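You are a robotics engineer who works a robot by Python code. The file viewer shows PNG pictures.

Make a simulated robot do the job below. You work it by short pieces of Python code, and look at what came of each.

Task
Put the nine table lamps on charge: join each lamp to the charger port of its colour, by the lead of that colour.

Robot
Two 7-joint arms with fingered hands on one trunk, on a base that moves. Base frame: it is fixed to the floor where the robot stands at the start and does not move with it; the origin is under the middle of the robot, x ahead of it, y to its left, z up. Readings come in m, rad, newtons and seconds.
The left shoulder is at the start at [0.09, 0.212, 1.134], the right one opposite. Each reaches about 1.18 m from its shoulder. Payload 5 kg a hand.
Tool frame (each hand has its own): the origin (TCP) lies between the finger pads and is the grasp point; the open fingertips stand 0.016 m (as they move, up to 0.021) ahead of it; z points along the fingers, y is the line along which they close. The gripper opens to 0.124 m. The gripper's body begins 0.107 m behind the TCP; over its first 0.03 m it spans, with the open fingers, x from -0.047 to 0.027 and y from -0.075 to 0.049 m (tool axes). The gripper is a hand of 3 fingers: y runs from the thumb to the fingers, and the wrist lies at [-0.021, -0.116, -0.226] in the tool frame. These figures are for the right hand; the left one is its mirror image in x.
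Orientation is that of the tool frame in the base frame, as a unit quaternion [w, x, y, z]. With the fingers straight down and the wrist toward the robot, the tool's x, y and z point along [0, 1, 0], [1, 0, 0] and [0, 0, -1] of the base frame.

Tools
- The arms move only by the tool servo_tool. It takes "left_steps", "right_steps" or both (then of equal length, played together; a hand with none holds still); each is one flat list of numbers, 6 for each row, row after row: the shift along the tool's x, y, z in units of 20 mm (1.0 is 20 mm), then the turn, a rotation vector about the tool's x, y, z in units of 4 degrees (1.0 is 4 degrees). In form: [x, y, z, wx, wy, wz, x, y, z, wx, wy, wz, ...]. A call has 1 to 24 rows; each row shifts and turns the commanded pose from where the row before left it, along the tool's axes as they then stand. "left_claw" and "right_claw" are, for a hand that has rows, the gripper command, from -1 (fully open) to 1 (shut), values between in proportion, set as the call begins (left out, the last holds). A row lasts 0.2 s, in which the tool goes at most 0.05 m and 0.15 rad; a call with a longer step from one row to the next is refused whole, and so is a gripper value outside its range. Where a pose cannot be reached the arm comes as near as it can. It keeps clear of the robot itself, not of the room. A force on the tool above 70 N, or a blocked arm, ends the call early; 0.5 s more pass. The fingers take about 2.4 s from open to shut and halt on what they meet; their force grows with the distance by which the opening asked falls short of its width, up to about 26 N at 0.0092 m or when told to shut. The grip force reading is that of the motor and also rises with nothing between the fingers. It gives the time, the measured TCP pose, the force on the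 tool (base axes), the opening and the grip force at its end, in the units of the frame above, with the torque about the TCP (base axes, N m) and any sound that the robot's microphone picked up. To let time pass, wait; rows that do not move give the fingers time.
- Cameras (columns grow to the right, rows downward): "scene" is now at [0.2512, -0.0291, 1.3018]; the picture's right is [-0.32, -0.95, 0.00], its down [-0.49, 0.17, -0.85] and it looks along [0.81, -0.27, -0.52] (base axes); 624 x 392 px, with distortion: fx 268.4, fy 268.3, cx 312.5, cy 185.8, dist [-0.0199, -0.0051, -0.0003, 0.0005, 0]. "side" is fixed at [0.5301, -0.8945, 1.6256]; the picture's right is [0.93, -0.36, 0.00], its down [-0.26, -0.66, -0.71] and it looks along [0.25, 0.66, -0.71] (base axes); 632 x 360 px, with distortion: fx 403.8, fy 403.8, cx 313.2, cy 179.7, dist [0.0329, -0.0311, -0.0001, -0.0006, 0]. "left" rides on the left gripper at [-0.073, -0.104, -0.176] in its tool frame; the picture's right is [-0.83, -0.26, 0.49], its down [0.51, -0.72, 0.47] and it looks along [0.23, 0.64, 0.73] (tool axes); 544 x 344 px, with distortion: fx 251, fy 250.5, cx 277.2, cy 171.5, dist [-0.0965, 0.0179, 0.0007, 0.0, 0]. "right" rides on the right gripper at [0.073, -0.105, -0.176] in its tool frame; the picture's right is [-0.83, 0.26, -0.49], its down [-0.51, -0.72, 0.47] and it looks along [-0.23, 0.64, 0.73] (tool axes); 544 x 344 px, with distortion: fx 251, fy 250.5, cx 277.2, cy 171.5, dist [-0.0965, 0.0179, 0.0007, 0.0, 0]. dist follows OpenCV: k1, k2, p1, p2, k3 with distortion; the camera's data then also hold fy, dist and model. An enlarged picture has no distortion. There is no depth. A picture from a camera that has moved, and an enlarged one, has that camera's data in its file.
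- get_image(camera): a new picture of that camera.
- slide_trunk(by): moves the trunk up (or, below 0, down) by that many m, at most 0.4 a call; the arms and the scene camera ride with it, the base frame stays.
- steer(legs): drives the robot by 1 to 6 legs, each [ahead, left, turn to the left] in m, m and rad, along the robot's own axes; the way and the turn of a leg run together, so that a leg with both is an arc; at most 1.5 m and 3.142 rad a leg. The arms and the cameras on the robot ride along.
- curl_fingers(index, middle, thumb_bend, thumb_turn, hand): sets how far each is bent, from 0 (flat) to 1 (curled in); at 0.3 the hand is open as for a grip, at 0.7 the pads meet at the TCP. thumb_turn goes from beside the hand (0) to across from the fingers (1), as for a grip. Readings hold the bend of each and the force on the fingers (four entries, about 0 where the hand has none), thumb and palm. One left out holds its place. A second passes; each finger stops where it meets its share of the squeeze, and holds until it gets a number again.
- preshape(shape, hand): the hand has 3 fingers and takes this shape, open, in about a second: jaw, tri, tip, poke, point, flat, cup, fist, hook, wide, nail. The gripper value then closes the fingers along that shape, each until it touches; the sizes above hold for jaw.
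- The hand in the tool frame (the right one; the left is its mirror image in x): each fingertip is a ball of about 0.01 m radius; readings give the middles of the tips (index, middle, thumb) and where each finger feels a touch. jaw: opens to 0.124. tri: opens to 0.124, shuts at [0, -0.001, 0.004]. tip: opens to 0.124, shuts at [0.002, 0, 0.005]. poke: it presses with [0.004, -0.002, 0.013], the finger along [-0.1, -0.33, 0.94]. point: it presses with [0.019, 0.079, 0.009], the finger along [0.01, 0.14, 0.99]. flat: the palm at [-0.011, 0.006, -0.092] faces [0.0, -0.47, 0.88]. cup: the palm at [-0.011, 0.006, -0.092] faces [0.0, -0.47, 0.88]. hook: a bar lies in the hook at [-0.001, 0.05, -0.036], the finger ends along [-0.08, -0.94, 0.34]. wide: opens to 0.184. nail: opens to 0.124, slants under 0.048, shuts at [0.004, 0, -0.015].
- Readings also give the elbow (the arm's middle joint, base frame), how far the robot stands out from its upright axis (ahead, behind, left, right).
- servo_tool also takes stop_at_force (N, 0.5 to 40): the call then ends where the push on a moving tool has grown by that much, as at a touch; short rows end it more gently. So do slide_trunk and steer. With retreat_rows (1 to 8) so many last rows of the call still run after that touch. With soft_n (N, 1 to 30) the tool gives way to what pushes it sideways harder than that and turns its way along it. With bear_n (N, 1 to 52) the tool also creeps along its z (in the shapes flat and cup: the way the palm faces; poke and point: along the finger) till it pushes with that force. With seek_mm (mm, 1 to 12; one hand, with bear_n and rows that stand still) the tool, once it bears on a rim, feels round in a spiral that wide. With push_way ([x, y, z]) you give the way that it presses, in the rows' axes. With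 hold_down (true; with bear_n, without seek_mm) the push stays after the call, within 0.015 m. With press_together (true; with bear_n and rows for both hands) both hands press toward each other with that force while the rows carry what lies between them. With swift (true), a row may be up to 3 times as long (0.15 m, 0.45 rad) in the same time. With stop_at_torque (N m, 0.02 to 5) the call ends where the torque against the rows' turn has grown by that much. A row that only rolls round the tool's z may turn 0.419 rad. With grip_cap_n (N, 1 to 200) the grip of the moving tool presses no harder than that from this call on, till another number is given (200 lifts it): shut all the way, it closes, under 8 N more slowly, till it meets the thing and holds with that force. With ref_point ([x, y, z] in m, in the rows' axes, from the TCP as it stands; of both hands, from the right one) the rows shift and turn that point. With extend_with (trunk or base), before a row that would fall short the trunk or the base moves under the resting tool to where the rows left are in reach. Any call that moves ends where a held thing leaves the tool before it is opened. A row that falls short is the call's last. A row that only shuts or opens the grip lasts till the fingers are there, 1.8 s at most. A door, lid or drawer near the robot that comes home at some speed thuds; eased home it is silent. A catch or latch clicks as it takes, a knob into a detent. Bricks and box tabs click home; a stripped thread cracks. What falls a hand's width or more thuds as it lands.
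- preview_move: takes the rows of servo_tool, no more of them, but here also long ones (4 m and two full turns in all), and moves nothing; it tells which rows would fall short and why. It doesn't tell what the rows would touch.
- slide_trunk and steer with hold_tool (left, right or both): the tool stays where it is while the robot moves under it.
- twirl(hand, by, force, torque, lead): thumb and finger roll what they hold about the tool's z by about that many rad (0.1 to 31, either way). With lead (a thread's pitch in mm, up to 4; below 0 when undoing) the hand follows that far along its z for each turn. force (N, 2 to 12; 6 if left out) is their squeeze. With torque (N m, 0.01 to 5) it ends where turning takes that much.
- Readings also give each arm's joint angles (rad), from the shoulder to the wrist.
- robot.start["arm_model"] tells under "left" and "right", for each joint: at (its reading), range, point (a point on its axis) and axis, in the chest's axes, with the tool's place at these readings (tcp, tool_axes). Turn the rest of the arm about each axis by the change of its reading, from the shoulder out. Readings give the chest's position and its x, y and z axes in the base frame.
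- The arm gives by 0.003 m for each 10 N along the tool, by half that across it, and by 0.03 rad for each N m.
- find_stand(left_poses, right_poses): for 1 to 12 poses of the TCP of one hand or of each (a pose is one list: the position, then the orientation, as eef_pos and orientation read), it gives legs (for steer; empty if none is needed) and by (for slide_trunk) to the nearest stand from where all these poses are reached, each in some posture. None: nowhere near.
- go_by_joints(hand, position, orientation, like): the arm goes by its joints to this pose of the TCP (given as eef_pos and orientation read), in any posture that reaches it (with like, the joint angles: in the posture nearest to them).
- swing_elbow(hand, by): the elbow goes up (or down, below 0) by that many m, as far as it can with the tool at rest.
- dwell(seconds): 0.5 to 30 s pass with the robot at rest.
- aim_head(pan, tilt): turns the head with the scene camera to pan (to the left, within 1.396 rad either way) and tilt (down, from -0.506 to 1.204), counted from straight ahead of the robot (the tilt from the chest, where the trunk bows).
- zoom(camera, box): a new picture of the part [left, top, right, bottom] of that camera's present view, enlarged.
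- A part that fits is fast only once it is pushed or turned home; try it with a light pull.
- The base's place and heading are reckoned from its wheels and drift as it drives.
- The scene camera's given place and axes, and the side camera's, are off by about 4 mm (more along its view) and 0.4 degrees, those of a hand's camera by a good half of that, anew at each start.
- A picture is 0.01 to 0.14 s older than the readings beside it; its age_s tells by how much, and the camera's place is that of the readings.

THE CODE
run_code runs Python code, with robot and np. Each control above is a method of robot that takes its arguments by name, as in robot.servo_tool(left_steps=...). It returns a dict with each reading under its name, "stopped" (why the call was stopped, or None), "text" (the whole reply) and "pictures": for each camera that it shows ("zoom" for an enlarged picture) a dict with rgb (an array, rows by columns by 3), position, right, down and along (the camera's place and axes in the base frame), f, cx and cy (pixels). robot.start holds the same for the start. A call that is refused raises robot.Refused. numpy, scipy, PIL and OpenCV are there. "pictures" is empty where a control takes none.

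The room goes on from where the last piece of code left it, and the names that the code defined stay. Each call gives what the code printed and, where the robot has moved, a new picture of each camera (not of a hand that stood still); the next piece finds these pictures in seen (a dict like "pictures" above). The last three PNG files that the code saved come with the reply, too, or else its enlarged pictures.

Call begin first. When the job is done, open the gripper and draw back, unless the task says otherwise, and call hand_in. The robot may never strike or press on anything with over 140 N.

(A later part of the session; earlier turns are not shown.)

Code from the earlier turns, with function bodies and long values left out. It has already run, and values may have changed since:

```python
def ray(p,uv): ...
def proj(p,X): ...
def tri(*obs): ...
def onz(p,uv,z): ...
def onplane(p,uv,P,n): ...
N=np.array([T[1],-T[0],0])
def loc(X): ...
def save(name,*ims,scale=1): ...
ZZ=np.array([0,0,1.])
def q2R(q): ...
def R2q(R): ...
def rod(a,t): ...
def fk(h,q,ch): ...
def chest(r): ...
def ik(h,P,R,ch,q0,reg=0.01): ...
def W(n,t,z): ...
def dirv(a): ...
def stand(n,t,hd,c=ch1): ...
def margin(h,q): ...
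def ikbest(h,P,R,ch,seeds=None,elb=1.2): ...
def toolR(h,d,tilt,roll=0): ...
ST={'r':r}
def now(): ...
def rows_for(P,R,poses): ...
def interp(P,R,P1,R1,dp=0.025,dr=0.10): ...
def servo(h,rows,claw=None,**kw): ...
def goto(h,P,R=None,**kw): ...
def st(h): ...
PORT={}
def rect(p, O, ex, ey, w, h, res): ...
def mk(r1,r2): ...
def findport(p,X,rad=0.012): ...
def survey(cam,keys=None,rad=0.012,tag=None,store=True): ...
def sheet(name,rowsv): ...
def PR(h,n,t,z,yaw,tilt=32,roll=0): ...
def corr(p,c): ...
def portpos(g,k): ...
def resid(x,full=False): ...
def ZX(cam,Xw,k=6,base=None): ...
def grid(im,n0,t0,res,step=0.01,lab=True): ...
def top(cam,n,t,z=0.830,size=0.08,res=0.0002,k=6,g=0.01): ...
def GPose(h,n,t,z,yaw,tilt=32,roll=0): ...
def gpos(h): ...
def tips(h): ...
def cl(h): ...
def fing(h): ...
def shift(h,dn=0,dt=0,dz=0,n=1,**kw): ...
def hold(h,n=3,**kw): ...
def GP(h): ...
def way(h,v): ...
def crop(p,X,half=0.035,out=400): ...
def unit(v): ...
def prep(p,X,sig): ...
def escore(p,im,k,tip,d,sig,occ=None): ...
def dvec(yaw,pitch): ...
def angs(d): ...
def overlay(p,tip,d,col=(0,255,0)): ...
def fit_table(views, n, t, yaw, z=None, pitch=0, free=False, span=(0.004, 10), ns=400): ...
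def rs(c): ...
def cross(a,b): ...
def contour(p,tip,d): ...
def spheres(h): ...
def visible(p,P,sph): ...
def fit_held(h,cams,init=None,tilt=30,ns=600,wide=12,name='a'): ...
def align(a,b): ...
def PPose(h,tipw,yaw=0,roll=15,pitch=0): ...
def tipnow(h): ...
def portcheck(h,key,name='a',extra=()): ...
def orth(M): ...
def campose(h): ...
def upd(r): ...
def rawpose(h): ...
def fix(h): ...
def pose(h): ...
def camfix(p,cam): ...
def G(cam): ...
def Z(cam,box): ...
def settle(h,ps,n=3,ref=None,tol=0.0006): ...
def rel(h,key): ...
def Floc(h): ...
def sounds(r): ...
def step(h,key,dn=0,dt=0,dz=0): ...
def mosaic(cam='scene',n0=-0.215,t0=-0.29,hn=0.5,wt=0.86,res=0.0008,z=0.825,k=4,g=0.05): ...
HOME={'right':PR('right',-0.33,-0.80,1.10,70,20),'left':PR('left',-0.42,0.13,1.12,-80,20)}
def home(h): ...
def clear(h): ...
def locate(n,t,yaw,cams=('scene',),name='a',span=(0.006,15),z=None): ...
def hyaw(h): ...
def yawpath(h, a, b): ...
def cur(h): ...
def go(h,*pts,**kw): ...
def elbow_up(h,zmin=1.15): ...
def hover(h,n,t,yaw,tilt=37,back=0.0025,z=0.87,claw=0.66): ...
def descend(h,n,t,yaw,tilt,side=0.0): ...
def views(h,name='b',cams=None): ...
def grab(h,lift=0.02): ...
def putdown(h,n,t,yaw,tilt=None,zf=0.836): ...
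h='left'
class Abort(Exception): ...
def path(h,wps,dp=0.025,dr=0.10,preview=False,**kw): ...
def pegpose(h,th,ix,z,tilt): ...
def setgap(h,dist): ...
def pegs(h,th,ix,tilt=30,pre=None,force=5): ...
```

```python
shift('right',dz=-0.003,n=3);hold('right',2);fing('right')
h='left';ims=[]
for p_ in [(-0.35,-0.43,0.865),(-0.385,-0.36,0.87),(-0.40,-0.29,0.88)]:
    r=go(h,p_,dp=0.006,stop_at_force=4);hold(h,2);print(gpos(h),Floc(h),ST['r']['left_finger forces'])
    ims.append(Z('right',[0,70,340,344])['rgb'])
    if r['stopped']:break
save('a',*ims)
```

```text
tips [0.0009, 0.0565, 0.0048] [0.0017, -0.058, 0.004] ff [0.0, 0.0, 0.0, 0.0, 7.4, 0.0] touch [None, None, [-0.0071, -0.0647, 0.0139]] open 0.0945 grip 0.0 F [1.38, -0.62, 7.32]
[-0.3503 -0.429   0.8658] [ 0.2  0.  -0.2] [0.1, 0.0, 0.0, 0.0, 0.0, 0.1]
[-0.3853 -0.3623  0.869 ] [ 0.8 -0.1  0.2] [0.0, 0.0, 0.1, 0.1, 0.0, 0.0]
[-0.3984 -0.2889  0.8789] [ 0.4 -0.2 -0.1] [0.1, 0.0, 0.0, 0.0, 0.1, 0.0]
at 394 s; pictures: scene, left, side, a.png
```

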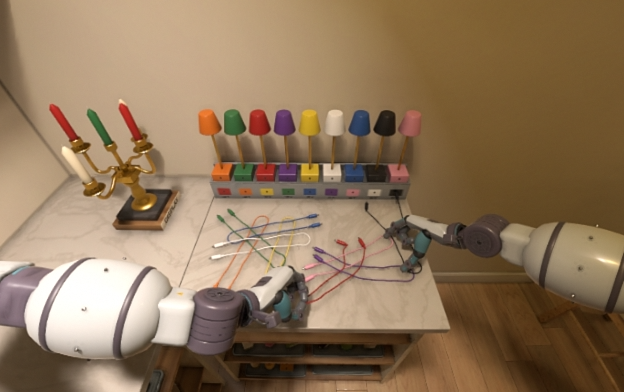

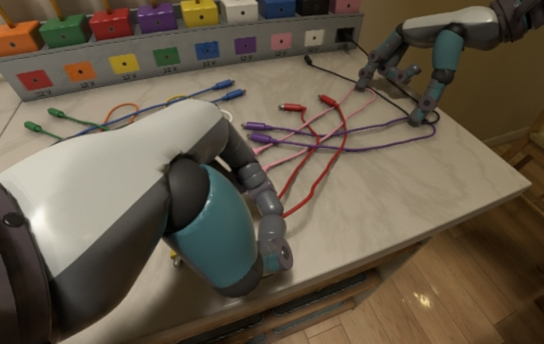

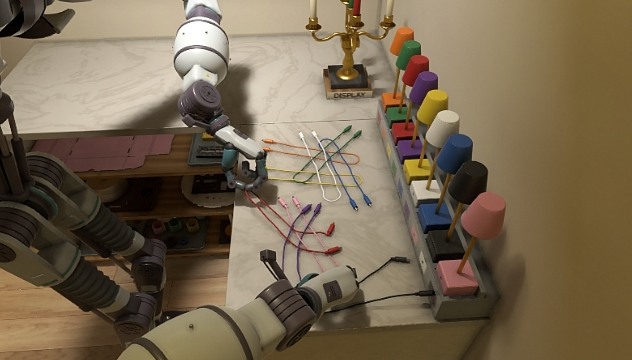

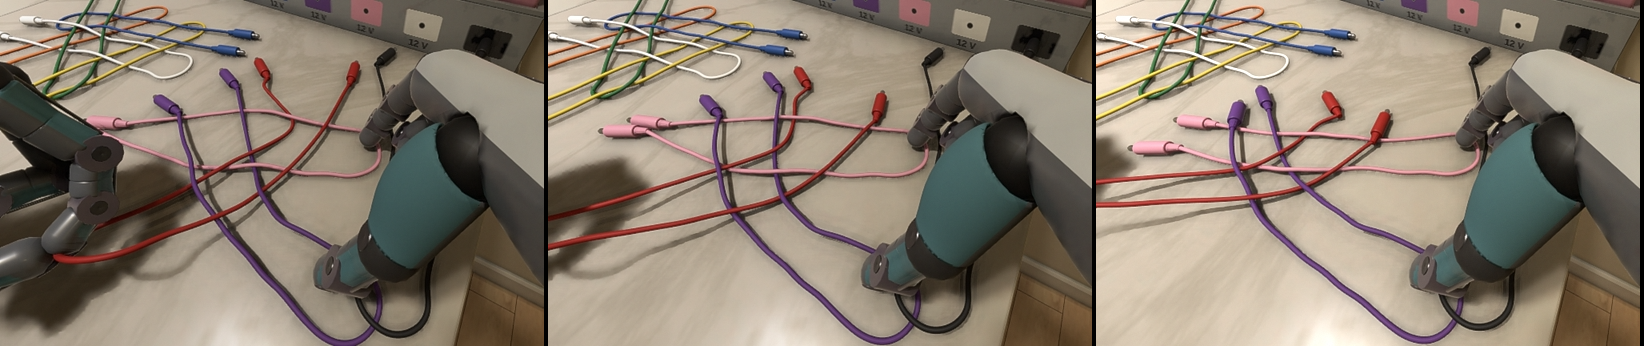

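```python
ims=[]
for p_ in [(-0.41,-0.23,0.90),(-0.42,-0.18,0.93),(-0.42,-0.13,0.96)]:
    r=go(h,p_,dp=0.006,stop_at_force=4);hold(h,2);print(gpos(h),Floc(h),ST['r']['left_finger forces'])
    ims.append(Z('right',[0,70,340,344])['rgb'])
    if r['stopped']:break
save('a',*ims);st(h)
```

```text
[-0.4123 -0.2334  0.9009] [ 0.4 -0.7 -0.2] [0.0, 0.0, 0.0, 0.0, 0.1, 0.0]
[-0.4201 -0.1782  0.9298] [ 0.3 -1.  -0.6] [0.0, 0.0, 0.0, 0.1, 0.0, 0.0]
[-0.4197 -0.1284  0.9598] [-0.1 -0.4 -0.4] [0.0, 0.0, 0.0, 0.0, 0.0, 0.1]
left tcp [-0.4191 -0.1329  0.9449] q [ 1.58  1.44 -2.02  2.47  0.29 -0.52  1.74] elb [-0.71  0.37  1.31] F [0.3, -0.6, 0.4] open 0.0 ff 11.4 chest z 1.3513
at 405 s; pictures: scene, right, left, side, a.png
```

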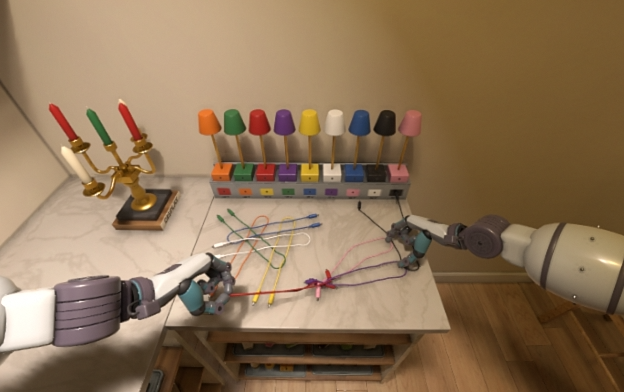

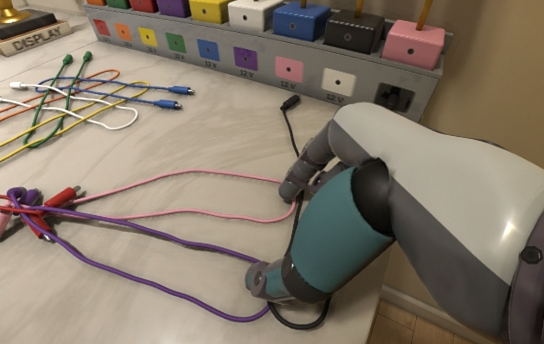

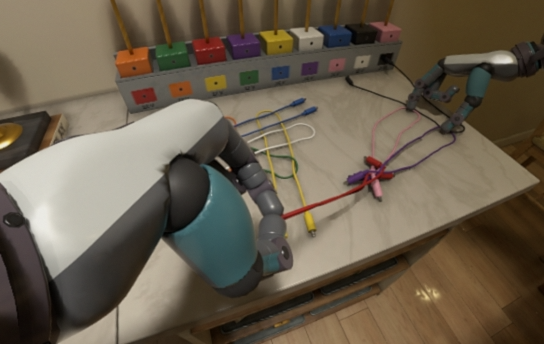

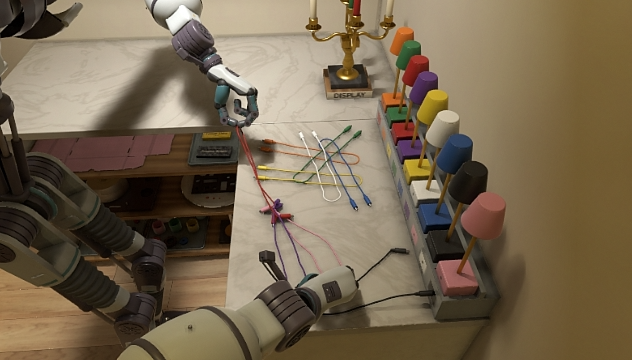

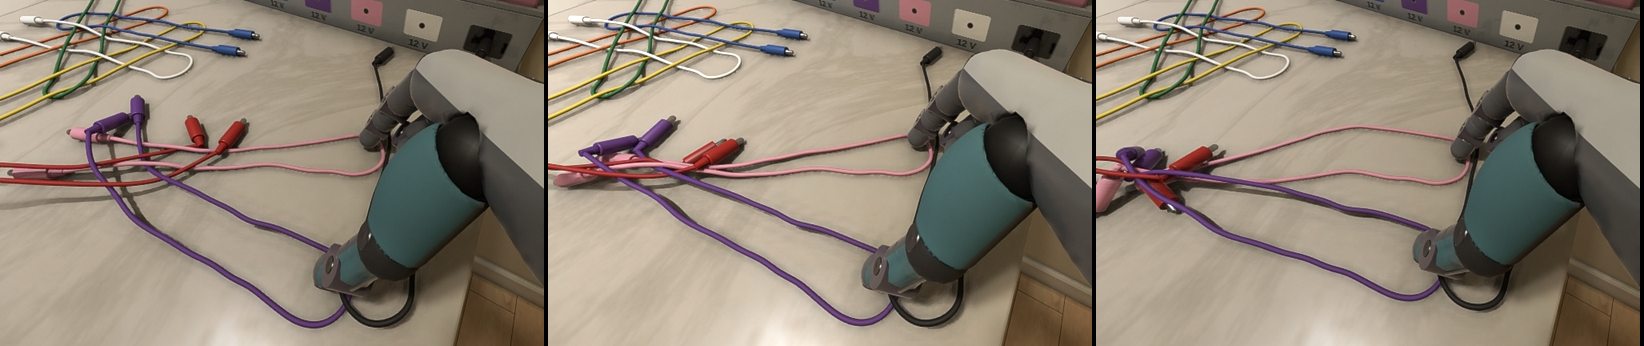

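```python
X_=W(-0.32,-0.345,0.84)
def peek(X_,cams=('left','right','side','scene'),half=0.06,name='a',out=400):
    ims=[]
    for c in cams:
        b=G(c);D=(X_-b['position'])@b['along'];k=min(6,max(1.5,b['rgb'].shape[0]/(2*half*b['f']/D)))
        ims.append(crop(ZX(c,X_,k,b),X_,half,out)['rgb'])
    if name:save(name,*ims)
    return ims
peek(X_);
```

```text
at 406 s; pictures: a.png
```

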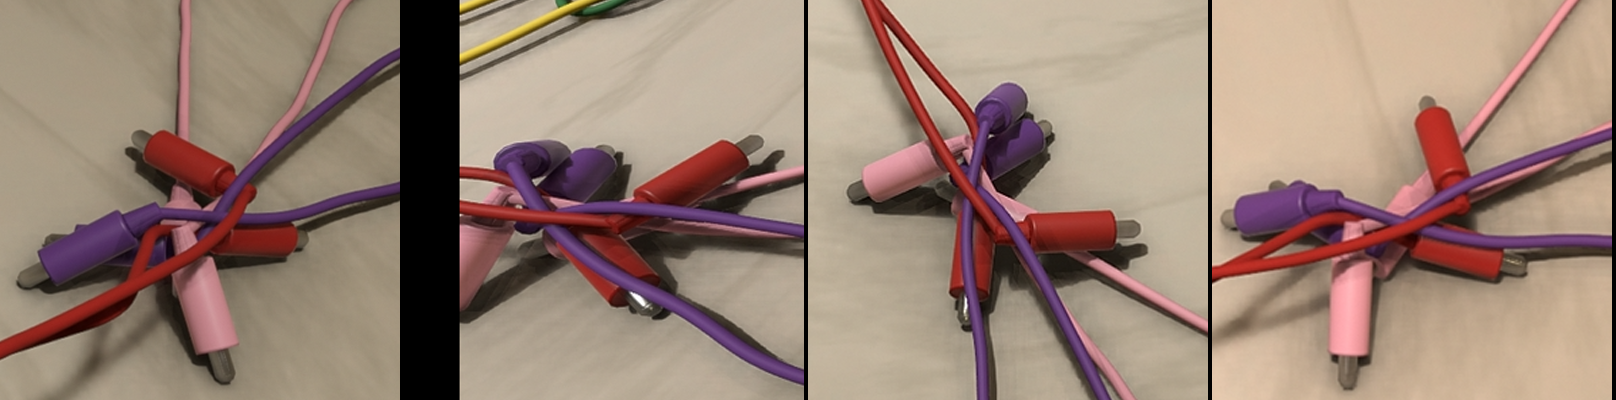

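```python
ims=[]
for p_ in [(-0.405,-0.095,0.965),(-0.39,-0.06,0.97),(-0.38,-0.03,0.975)]:
    r=go(h,p_,dp=0.004,stop_at_force=3.5);hold(h,3);print(gpos(h),Floc(h),ST['r']['left_finger forces'])
    ims+=peek(W(-0.33,-0.31,0.85),cams=('scene',),half=0.12,name=None,out=480)
    if r['stopped']:break
save('a',*ims);st(h)
```

```text
[-0.4034 -0.0958  0.9642] [ 0.1 -0.8 -0.3] [0.0, 0.0, 0.1, 0.1, 0.0, 0.0]
[-0.3898 -0.0608  0.9714] [ 0.2 -0.1 -0.1] [0.1, 0.0, 0.0, 0.0, 0.0, 0.0]
[-0.3814 -0.0295  0.9732] [ 0.3 -0.3 -0.1] [0.0, 0.1, 0.1, 0.1, 0.0, 0.1]
left tcp [-0.3808 -0.0341  0.9583] q [ 1.64  1.6  -1.97  2.32  0.94 -0.34  1.07] elb [-0.79  0.37  1.33] F [-0.3, 0.8, 0.8] open 0.0 ff 12.0 chest z 1.3513
at 416 s; pictures: scene, left, side, a.png
```

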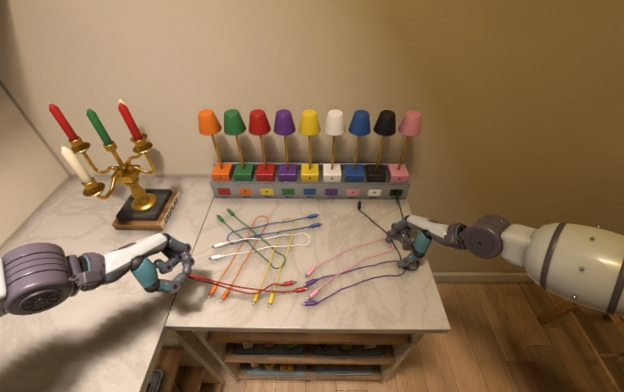

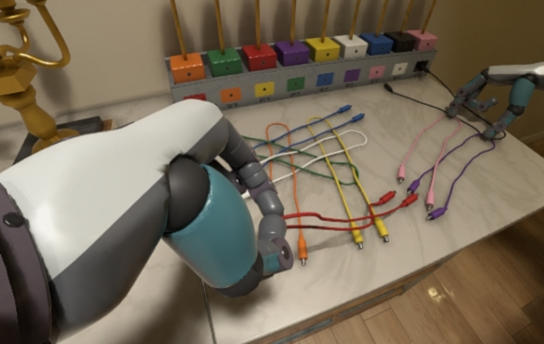

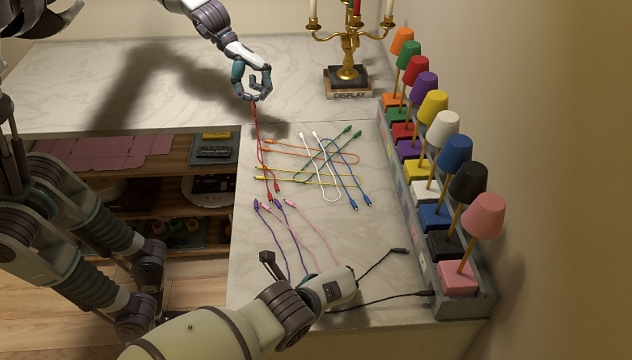

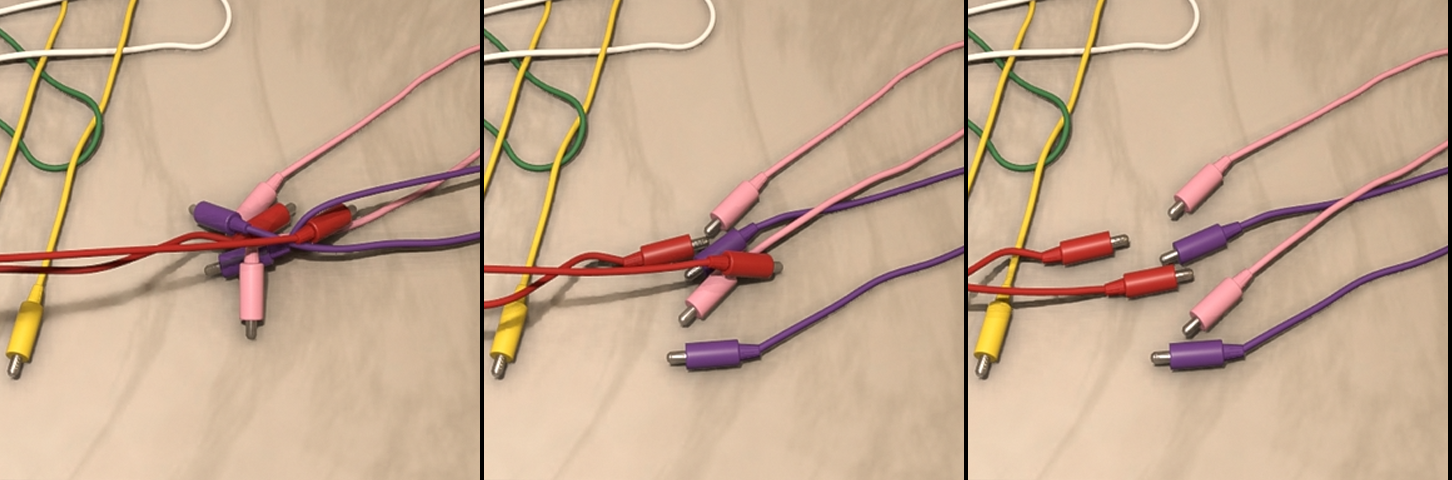

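```python
shift('right',dz=0.06,n=6);home('right')
go(h,(-0.33,-0.12,1.05,-95,25,0),(-0.29,-0.18,1.17,-90,20,0),dp=0.012);hold(h,3);st(h)
go(h,(-0.31,-0.05,1.175,-80,20,0),(-0.32,0.08,1.175,-60,20,0),dp=0.012);hold(h,5);st(h);print(cl(h))
```

```text
STOPPED stopped in row 3 (right hand): the held thing left the tool; the commanded pose is now the measured one
left tcp [-0.289  -0.1803  1.1552] q [ 1.95  1.16 -1.68  2.42  1.03 -1.08  1.52] elb [-0.58  0.32  1.37] F [0.6, -0.3, 0.4] open 0.0 ff 11.5 chest z 1.353
left tcp [-0.3161  0.0797  1.1593] q [ 1.9   1.69 -1.56  2.43  1.06 -1.15  1.48] elb [-0.82  0.38  1.34] F [-0.4, 0.3, -0.3] open 0.0 ff 12.1 chest z 1.3467
{'table': 0.448, 'lamps': 0.42, 'candles': 0.228, 'shelf': 0.086}
at 433 s; pictures: scene, right, left, side
```

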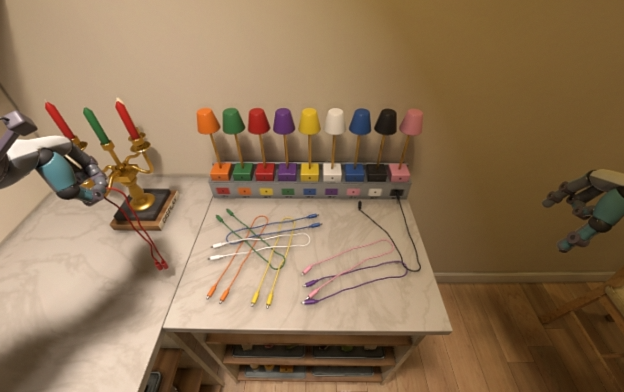

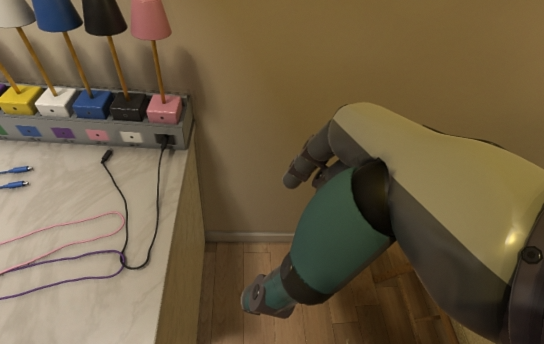

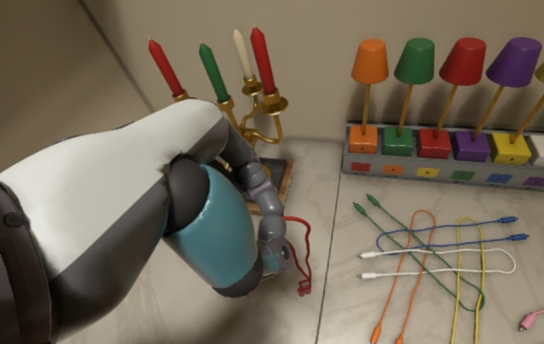

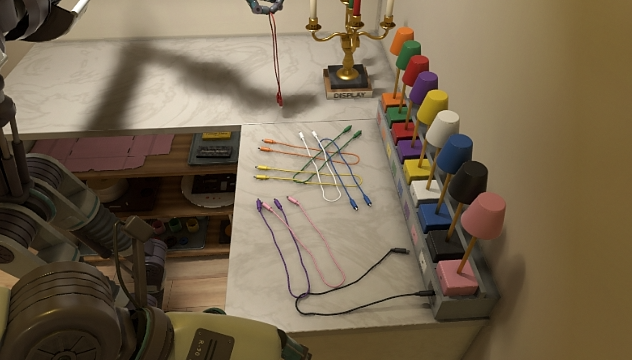

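```python
go(h,(-0.30,0.08,1.14,-60,20,0),(-0.36,0.13,1.06,-60,20,0),(-0.44,0.21,0.96,-60,20,0),dp=0.01);st(h);print(cl(h))
go(h,(-0.50,0.27,0.88,-60,20,0),(-0.52,0.29,0.845,-60,20,0),dp=0.01);st(h);print(cl(h))
hold(h,6,claw=0.6);shift(h,dz=0.07,n=6);go(h,(-0.48,0.25,1.0,-60,20,0));hold(h,2)
save('m',mosaic('scene',n0=-0.40,t0=0.17,hn=0.4,wt=0.36,res=0.0007,k=5))
```

```text
left tcp [-0.439   0.2124  0.946 ] q [ 1.75  2.01 -2.03  2.3   0.65 -0.55  1.38] elb [-0.98  0.34  1.34] F [-0.1, -0.9, -0.2] open 0.0 ff 11.5 chest z 1.3467
{'table': 0.236, 'lamps': 0.516, 'candles': 0.307, 'shelf': 0.107}
left tcp [-0.5203  0.2882  0.8299] q [ 1.82  2.07 -2.33  2.07  0.48 -0.24  1.36] elb [-1.01  0.33  1.32] F [0.1, -0.2, 0.1] open 0.0 ff 11.9 chest z 1.3466
{'table': 0.121, 'lamps': 0.612, 'candles': 0.391, 'shelf': 0.132}
at 453 s; pictures: scene, left, side, m.png
```

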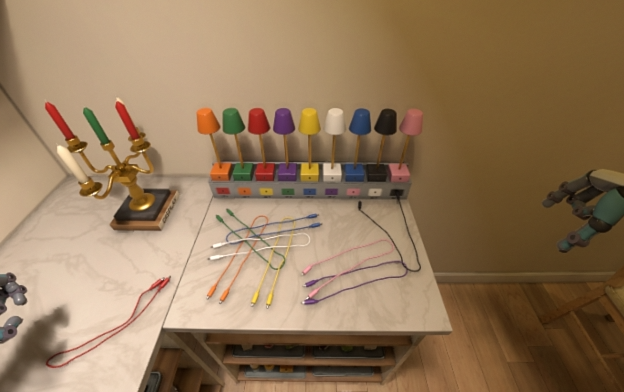

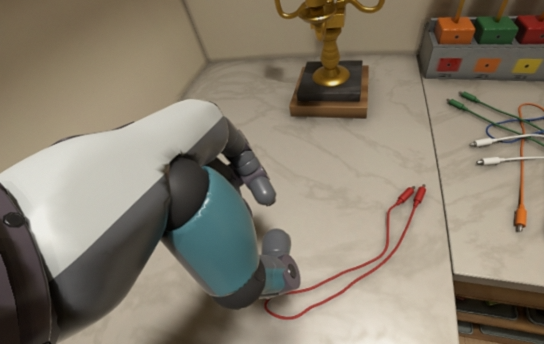

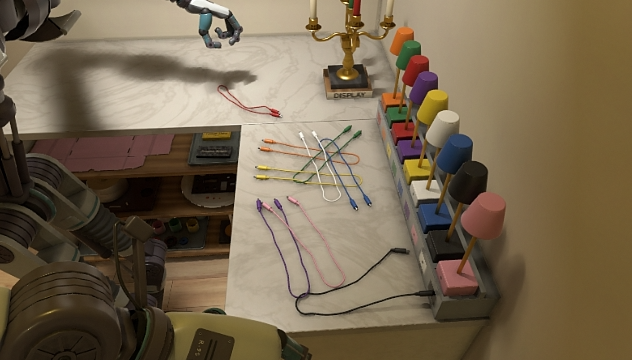

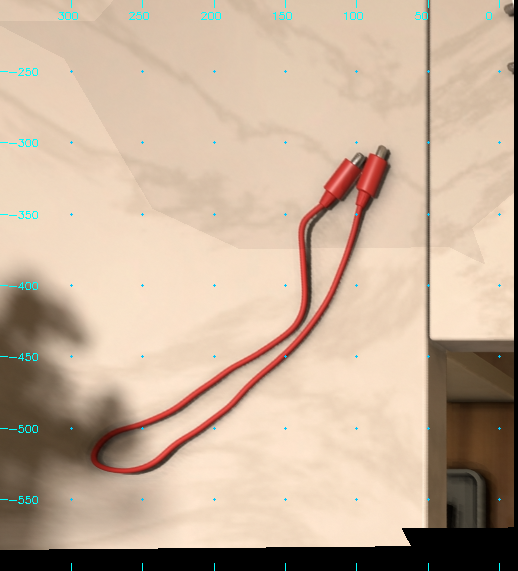

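```python
HOME['left']=PR('left',-0.42,0.16,1.04,-70,20);path('left',[HOME['left']]);st('left');print(cl('left'))
save('m',mosaic(n0=-0.21,t0=-0.45,hn=0.46,wt=0.46,res=0.0006,k=6));peek(W(-0.265,-0.58,0.825),cams=('right','side'),half=0.05);
```

```text
left tcp [-0.4204  0.1607  1.0407] q [ 1.39  2.   -1.52  2.4   0.98 -0.54  1.18] elb [-0.95  0.34  1.42] F [-0.7, -0.6, -0.4] open 0.0254 ff 0.0 chest z 1.3459
{'table': 0.331, 'lamps': 0.503, 'candles': 0.283, 'shelf': 0.06}
at 455 s; pictures: scene, left, side, m.png, a.png
```

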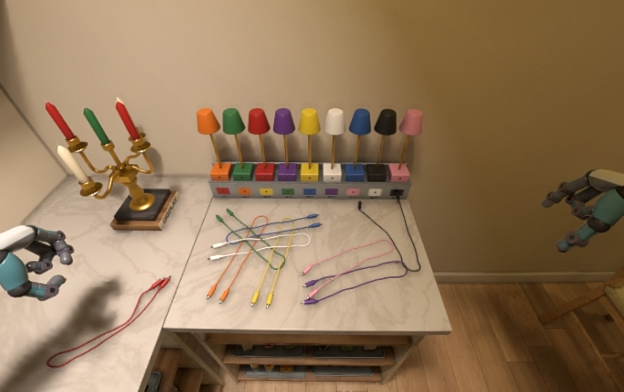

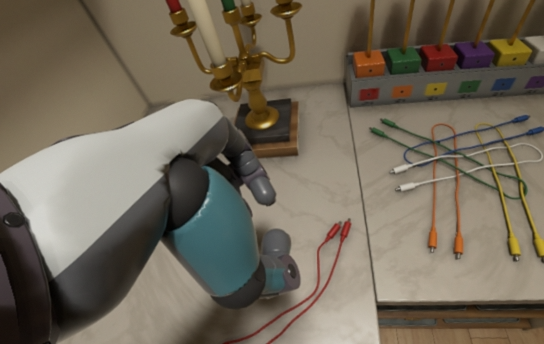

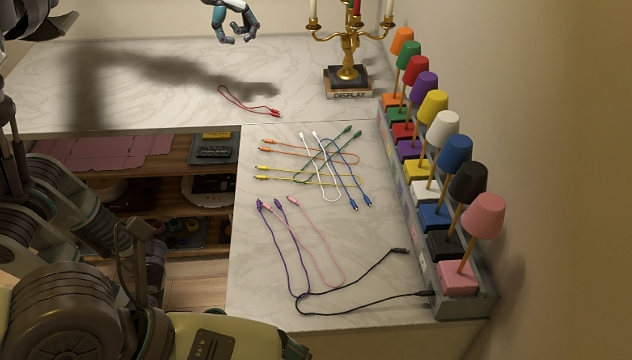

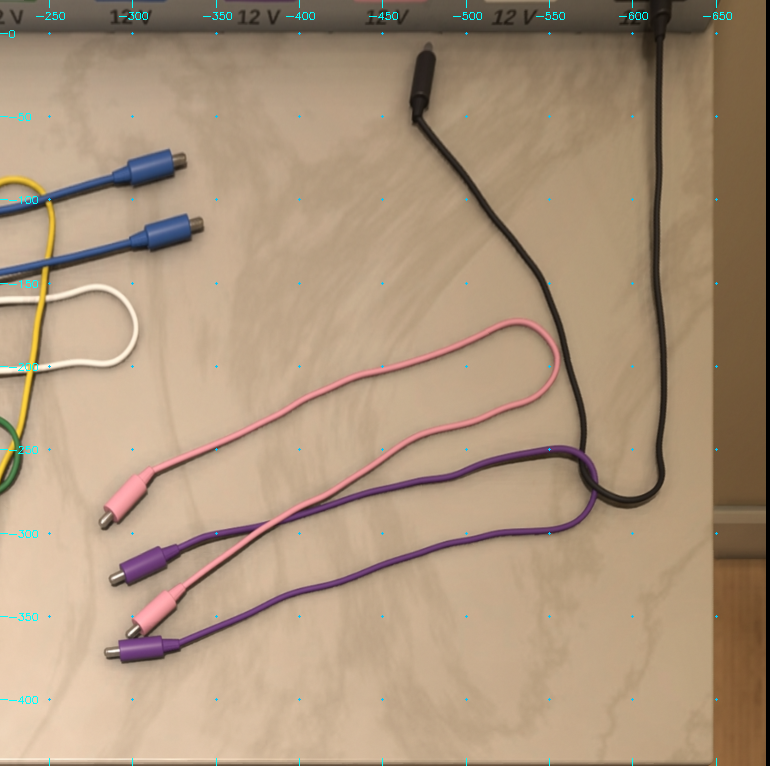

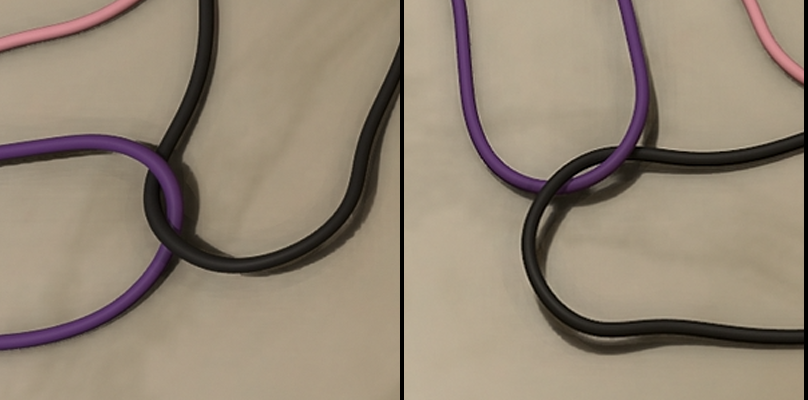

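```python
def cordgrab(h,n,t,yaw,tilt=8,claw=0.72,pre=()):
    if ST['r'][h+'_shape']!='nail': upd(robot.preshape(shape='nail',hand=h))
    hold(h,2,claw=claw);c=cur(h)
    pre=list(pre) if c[2]>0.92 else [(c[0],c[1],0.93)]+list(pre)
    go(h,*pre,(n,t,0.93,yaw,tilt,0));elbow_up(h);go(h,(n,t,0.865,yaw,tilt,0),dp=0.015);c=cl(h)
    if min(c.values())<0.04:print(c)
    z=descend(h,n,t,yaw,tilt)
    ims=peek(W(n,t,0.826),cams=(h,),half=0.045,name=None,out=320)
    r=hold(h,8,claw=1,grip_cap_n=8,bear_n=3,push_way=way(h,-ZZ))
    shift(h,dz=0.008,n=2);hold(h,3,claw=1,grip_cap_n=26);shift(h,dz=0.016,n=3);hold(h,1)
    ims+=peek(W(*gpos(h)),cams=(h,'side','scene'),half=0.045,name=None,out=320);save('a',*ims)
h='right';cordgrab(h,-0.2795,-0.598,90)
```

```text
STOPPED stopped in row 17 (right hand): the force on the tool changed by as much as was asked; the commanded pose now lies on the row's line, as far along as 
down at [-0.2804 -0.5992  0.8293]
tips [0.0052, 0.019, -0.0143] [0.0024, -0.019, -0.0161] ff [0.2, 0.1, 0.0, 0.1, 0.3, 0.0] touch [None, None, [-0.0024, -0.0112, -0.0057]] open 0.0164 grip 0.1 F [-0.12, -0.05, 0.9]
at 478 s; pictures: scene, right, side, a.png
```

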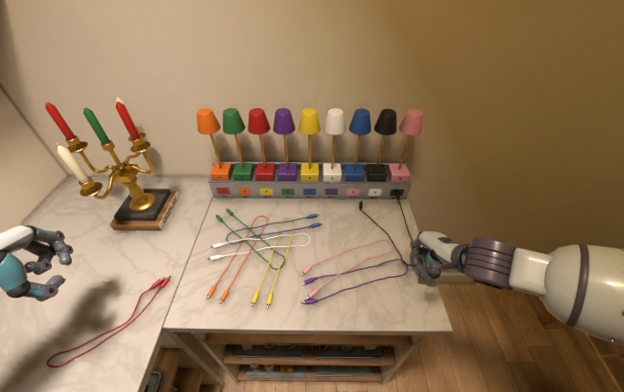

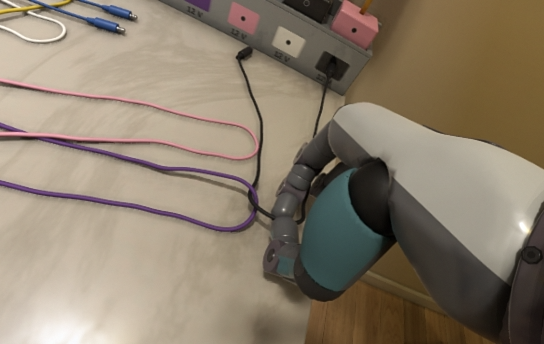

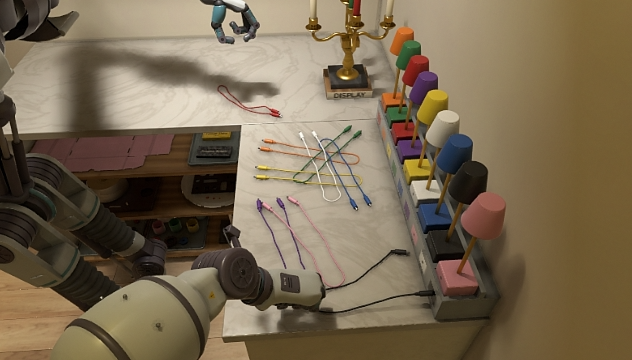

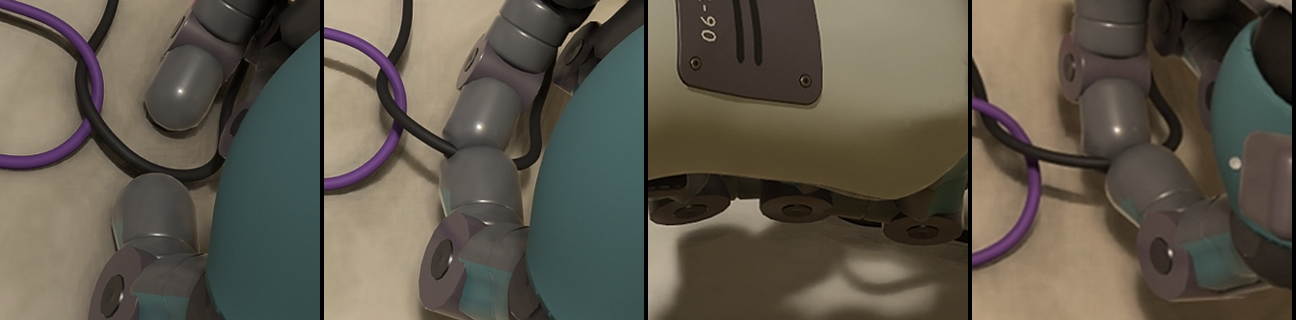

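```python
ims=[]
for p_ in [(-0.272,-0.595,0.92),(-0.25,-0.59,0.985),(-0.225,-0.585,1.04)]:
    r=go(h,p_,dp=0.006,stop_at_force=3);hold(h,3);print(gpos(h),Floc(h))
    ims+=peek(W(-0.22,-0.53,0.90),cams=('left',),half=0.2,name=None,out=480)
    if r['stopped']:break
save('a',*ims)
```

```text
[-0.2722 -0.5955  0.9191] [-0.3  0.1 -0.2]
[-0.25   -0.5905  0.9859] [ 0.3  0.1 -0.5]
STOPPED: stopped in row 10 (right hand): the force on the tool changed by as much as was asked; the commanded pose now 
[-0.2254 -0.5844  1.0344] [ 2.8 -0.1 -2.4]
at 490 s; pictures: scene, right, side, a.png
```

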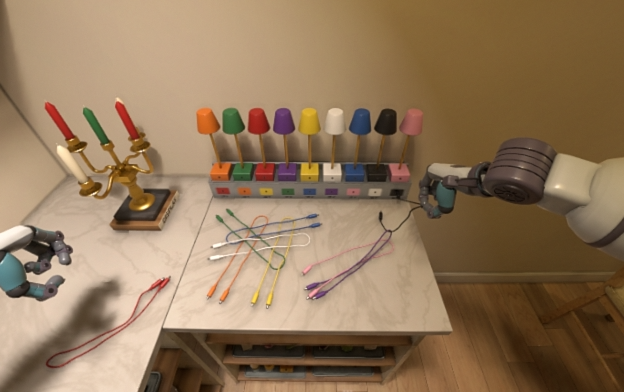

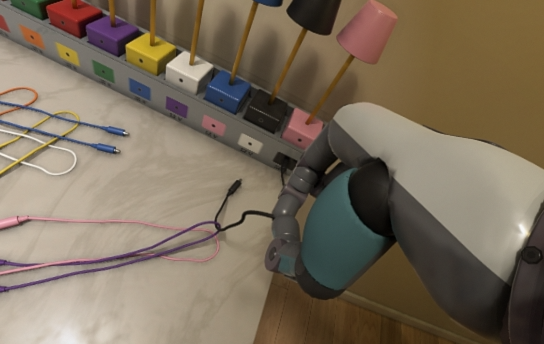

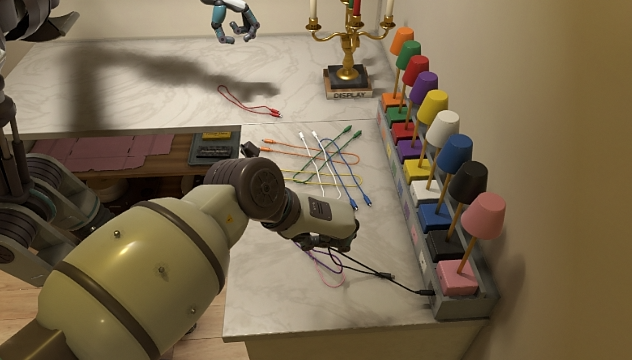

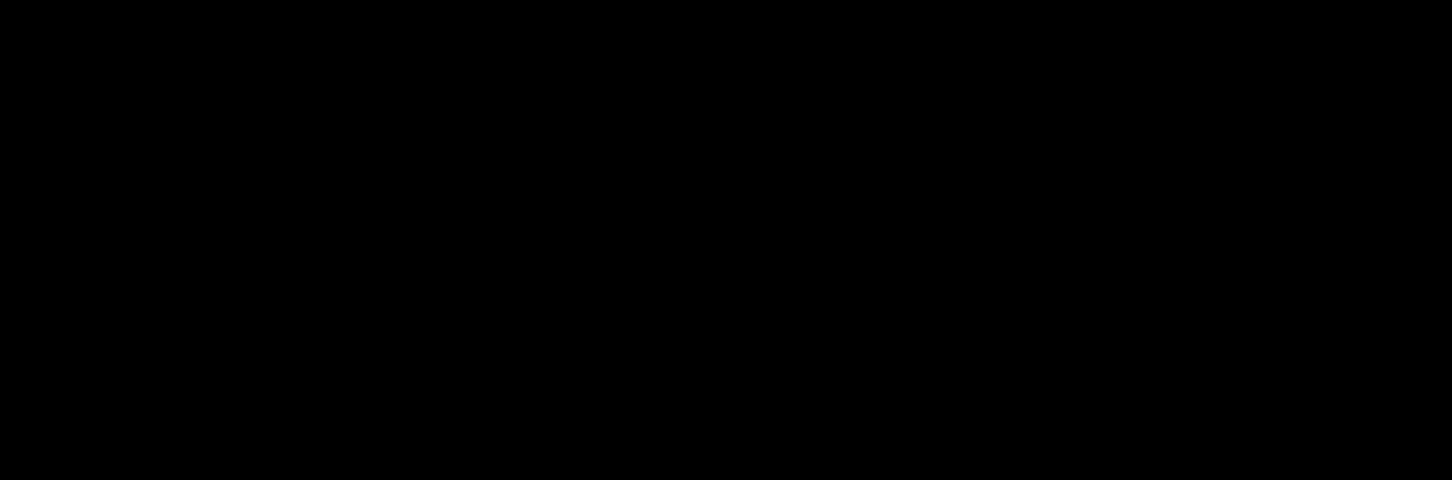

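```python
shift(h,dn=0.008,dz=-0.008,n=3);hold(h,3);print(Floc(h))
a=peek(W(-0.22,-0.56,0.97),cams=('scene','right'),half=0.1,name=None);a+=peek(PORT['C8']-0.02*N,cams=('side','scene'),half=0.04,name=None);save('a',*a)
```

```text
[-0.   0.2 -0.2]
at 492 s; pictures: scene, right, side, a.png
```

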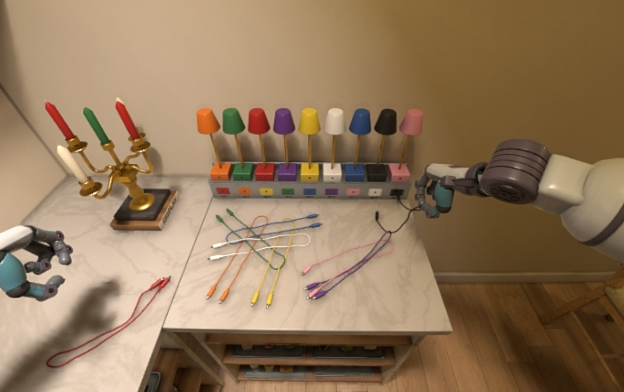

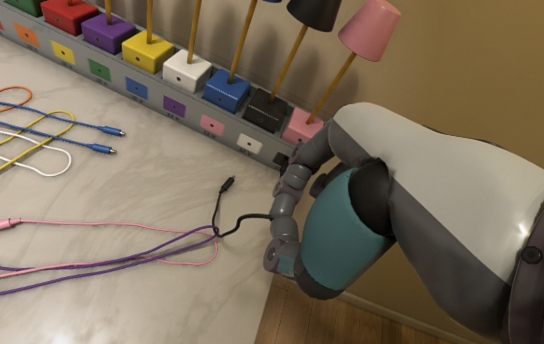

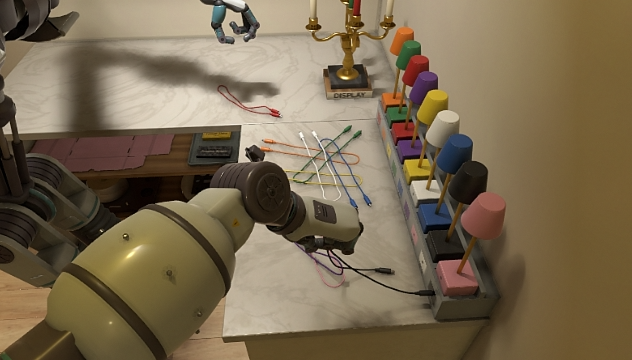

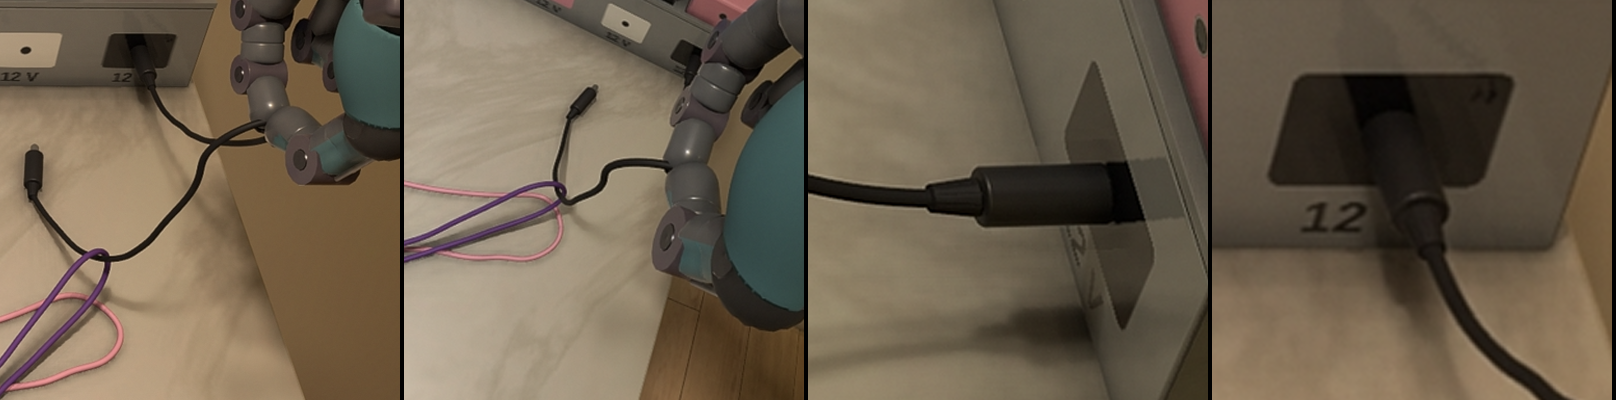

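```python
def release(h,claw=0.62,up=0.06):
    hold(h,5,claw=claw);r=shift(h,dz=up,n=6)
    if r['stopped']:shift(h,dz=up*0.6,n=4)
go(h,(-0.235,-0.60,0.97),(-0.26,-0.605,0.90),(-0.265,-0.605,0.845),dp=0.008,stop_at_force=4);release(h);home(h)
def rmap(name='m'): save(name,mosaic(n0=-0.21,t0=-0.45,hn=0.46,wt=0.46,res=0.0007,k=5))
rmap()
```

```text
at 507 s; pictures: scene, right, side, m.png
```

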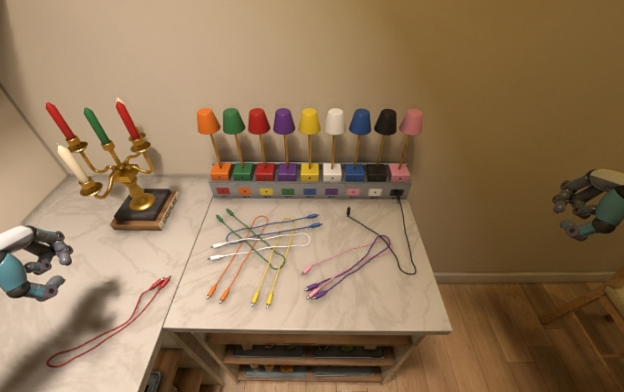

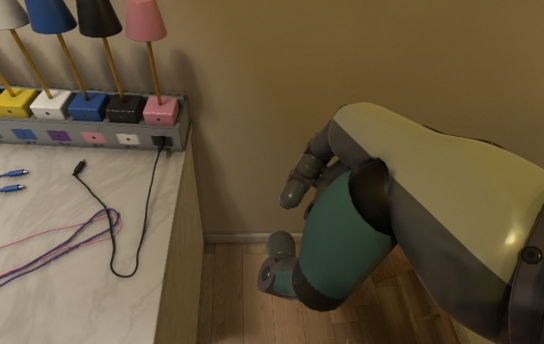

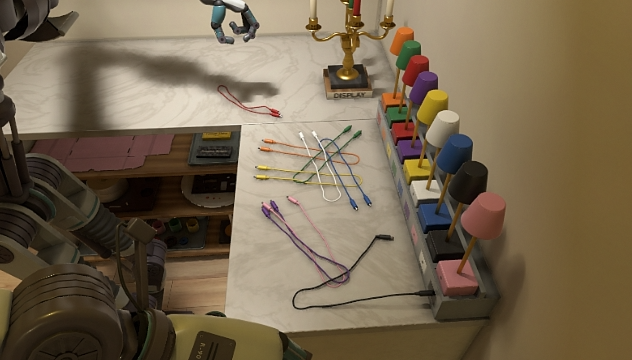

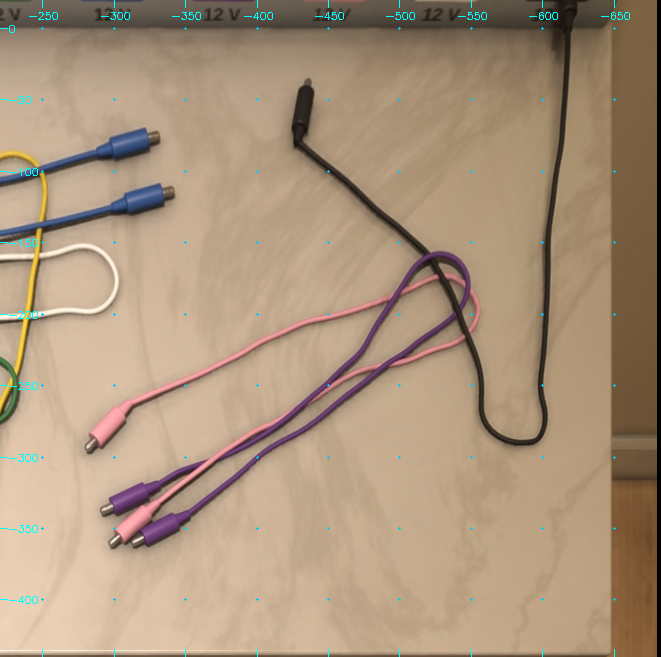

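```python
cordgrab(h,-0.252,-0.5565,12,tilt=10)
ims=[]
for p_ in [(-0.26,-0.56,0.95,30),(-0.24,-0.56,1.04,50),(-0.205,-0.56,1.115,60)]:
    r=go(h,p_,dp=0.006,dr=0.04,stop_at_force=2.8);hold(h,3);print(gpos(h),Floc(h))
    if r['stopped']:break
st(h);peek(W(-0.2,-0.53,0.87),cams=('scene','right','side'),half=0.1,name='b');
```

```text
STOPPED stopped in row 16 (right hand): the force on the tool changed by as much as was asked; the commanded pose now lies on the row's line, as far along as 
down at [-0.2517 -0.557   0.8309]
tips [0.0045, 0.0192, -0.014] [0.0031, -0.0204, -0.0162] ff [0.0, 0.0, 0.0, 0.0, 1.5, 0.1] touch [None, None, [-0.002, -0.0113, -0.0064]] open 0.0181 grip 0.0 F [-0.38, -0.28, 1.02]
[-0.2604 -0.5587  0.95  ] [ 0.1  0.1 -0.1]
[-0.2393 -0.5621  1.0424] [0.1 0.1 0. ]
[-0.2059 -0.5582  1.1139] [ 0.1 -0.1 -0.3]
right tcp [-0.2056 -0.56    1.0984] q [ 1.57  1.12 -1.34  2.27  0.82 -1.55  1.71] elb [-0.55 -0.94  1.29] F [0.1, 0.0, -0.3] open 0.0 ff 11.4 chest z 1.3472
at 540 s; pictures: scene, right, side, a.png, b.png
```

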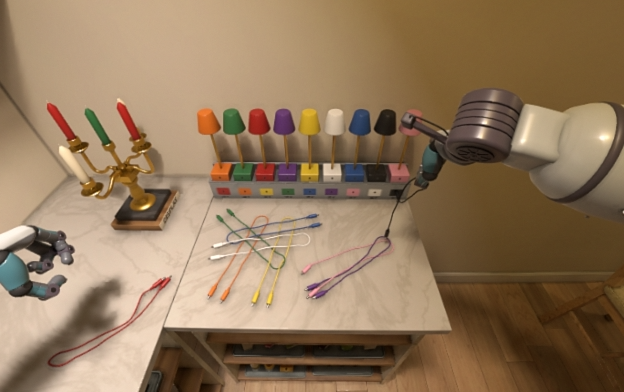

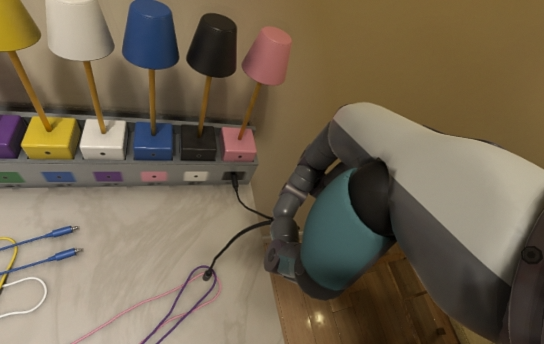

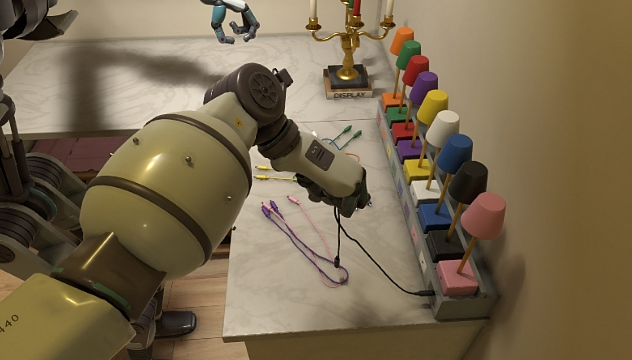

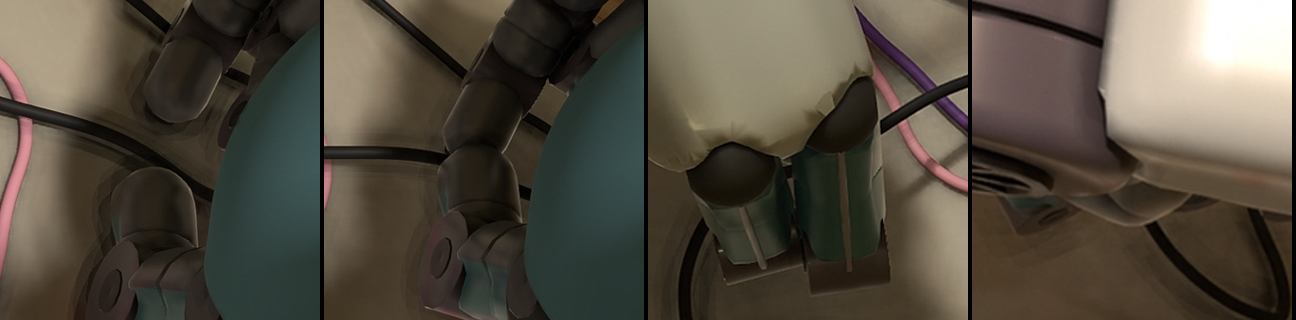

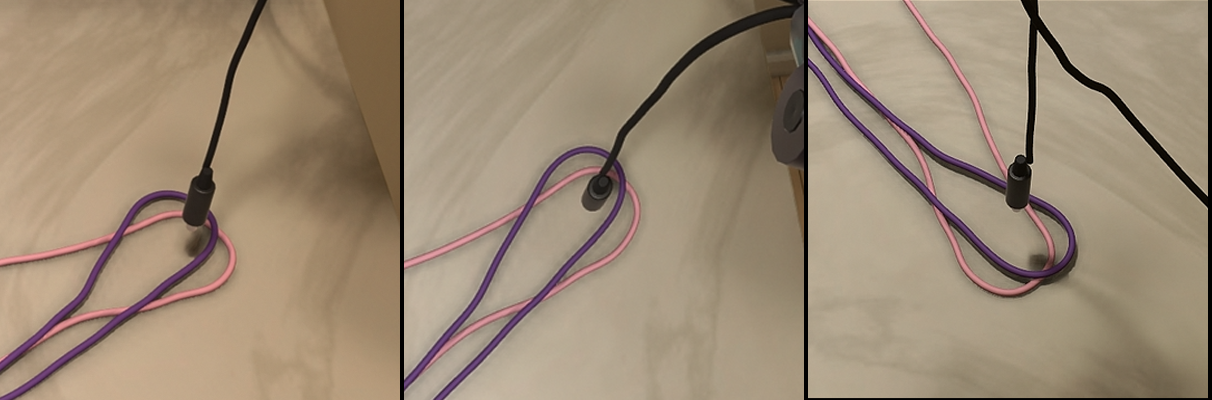

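```python
go(h,(-0.235,-0.585,1.10,70),(-0.262,-0.595,1.07,75),(-0.30,-0.60,1.0,75),(-0.335,-0.605,0.92,70),(-0.345,-0.605,0.845,60),dp=0.008,dr=0.05,stop_at_force=3.5);print(gpos(h),Floc(h))
release(h);home(h);rmap()
```

```text
[-0.3461 -0.6053  0.8471] [-0.3  0.1  1. ]
Traceback (most recent call last):
  File "code66", line 3, in <module>
    release(h);home(h);rmap()
               ~~~~^^^
  File "code44", line 20, in home
    return path(h,wp+[HOME[h]])
  File "code49", line 20, in path
    if bad and np.linalg.norm(pose(h)[0]-poses[min(i+24,len(poses))-1][0])>0.008: raise Abort(bad[0])
                                                                                  ^^^^^^^^^^^^^^^^^^^
Abort: right hand out of reach, approached as far as the arm can: row 4 (row 4: joint 4 at its end (1 is at the shoulder); short by 0.011 m and 0.0 rad)
at 562 s; pictures: scene, right, side
```

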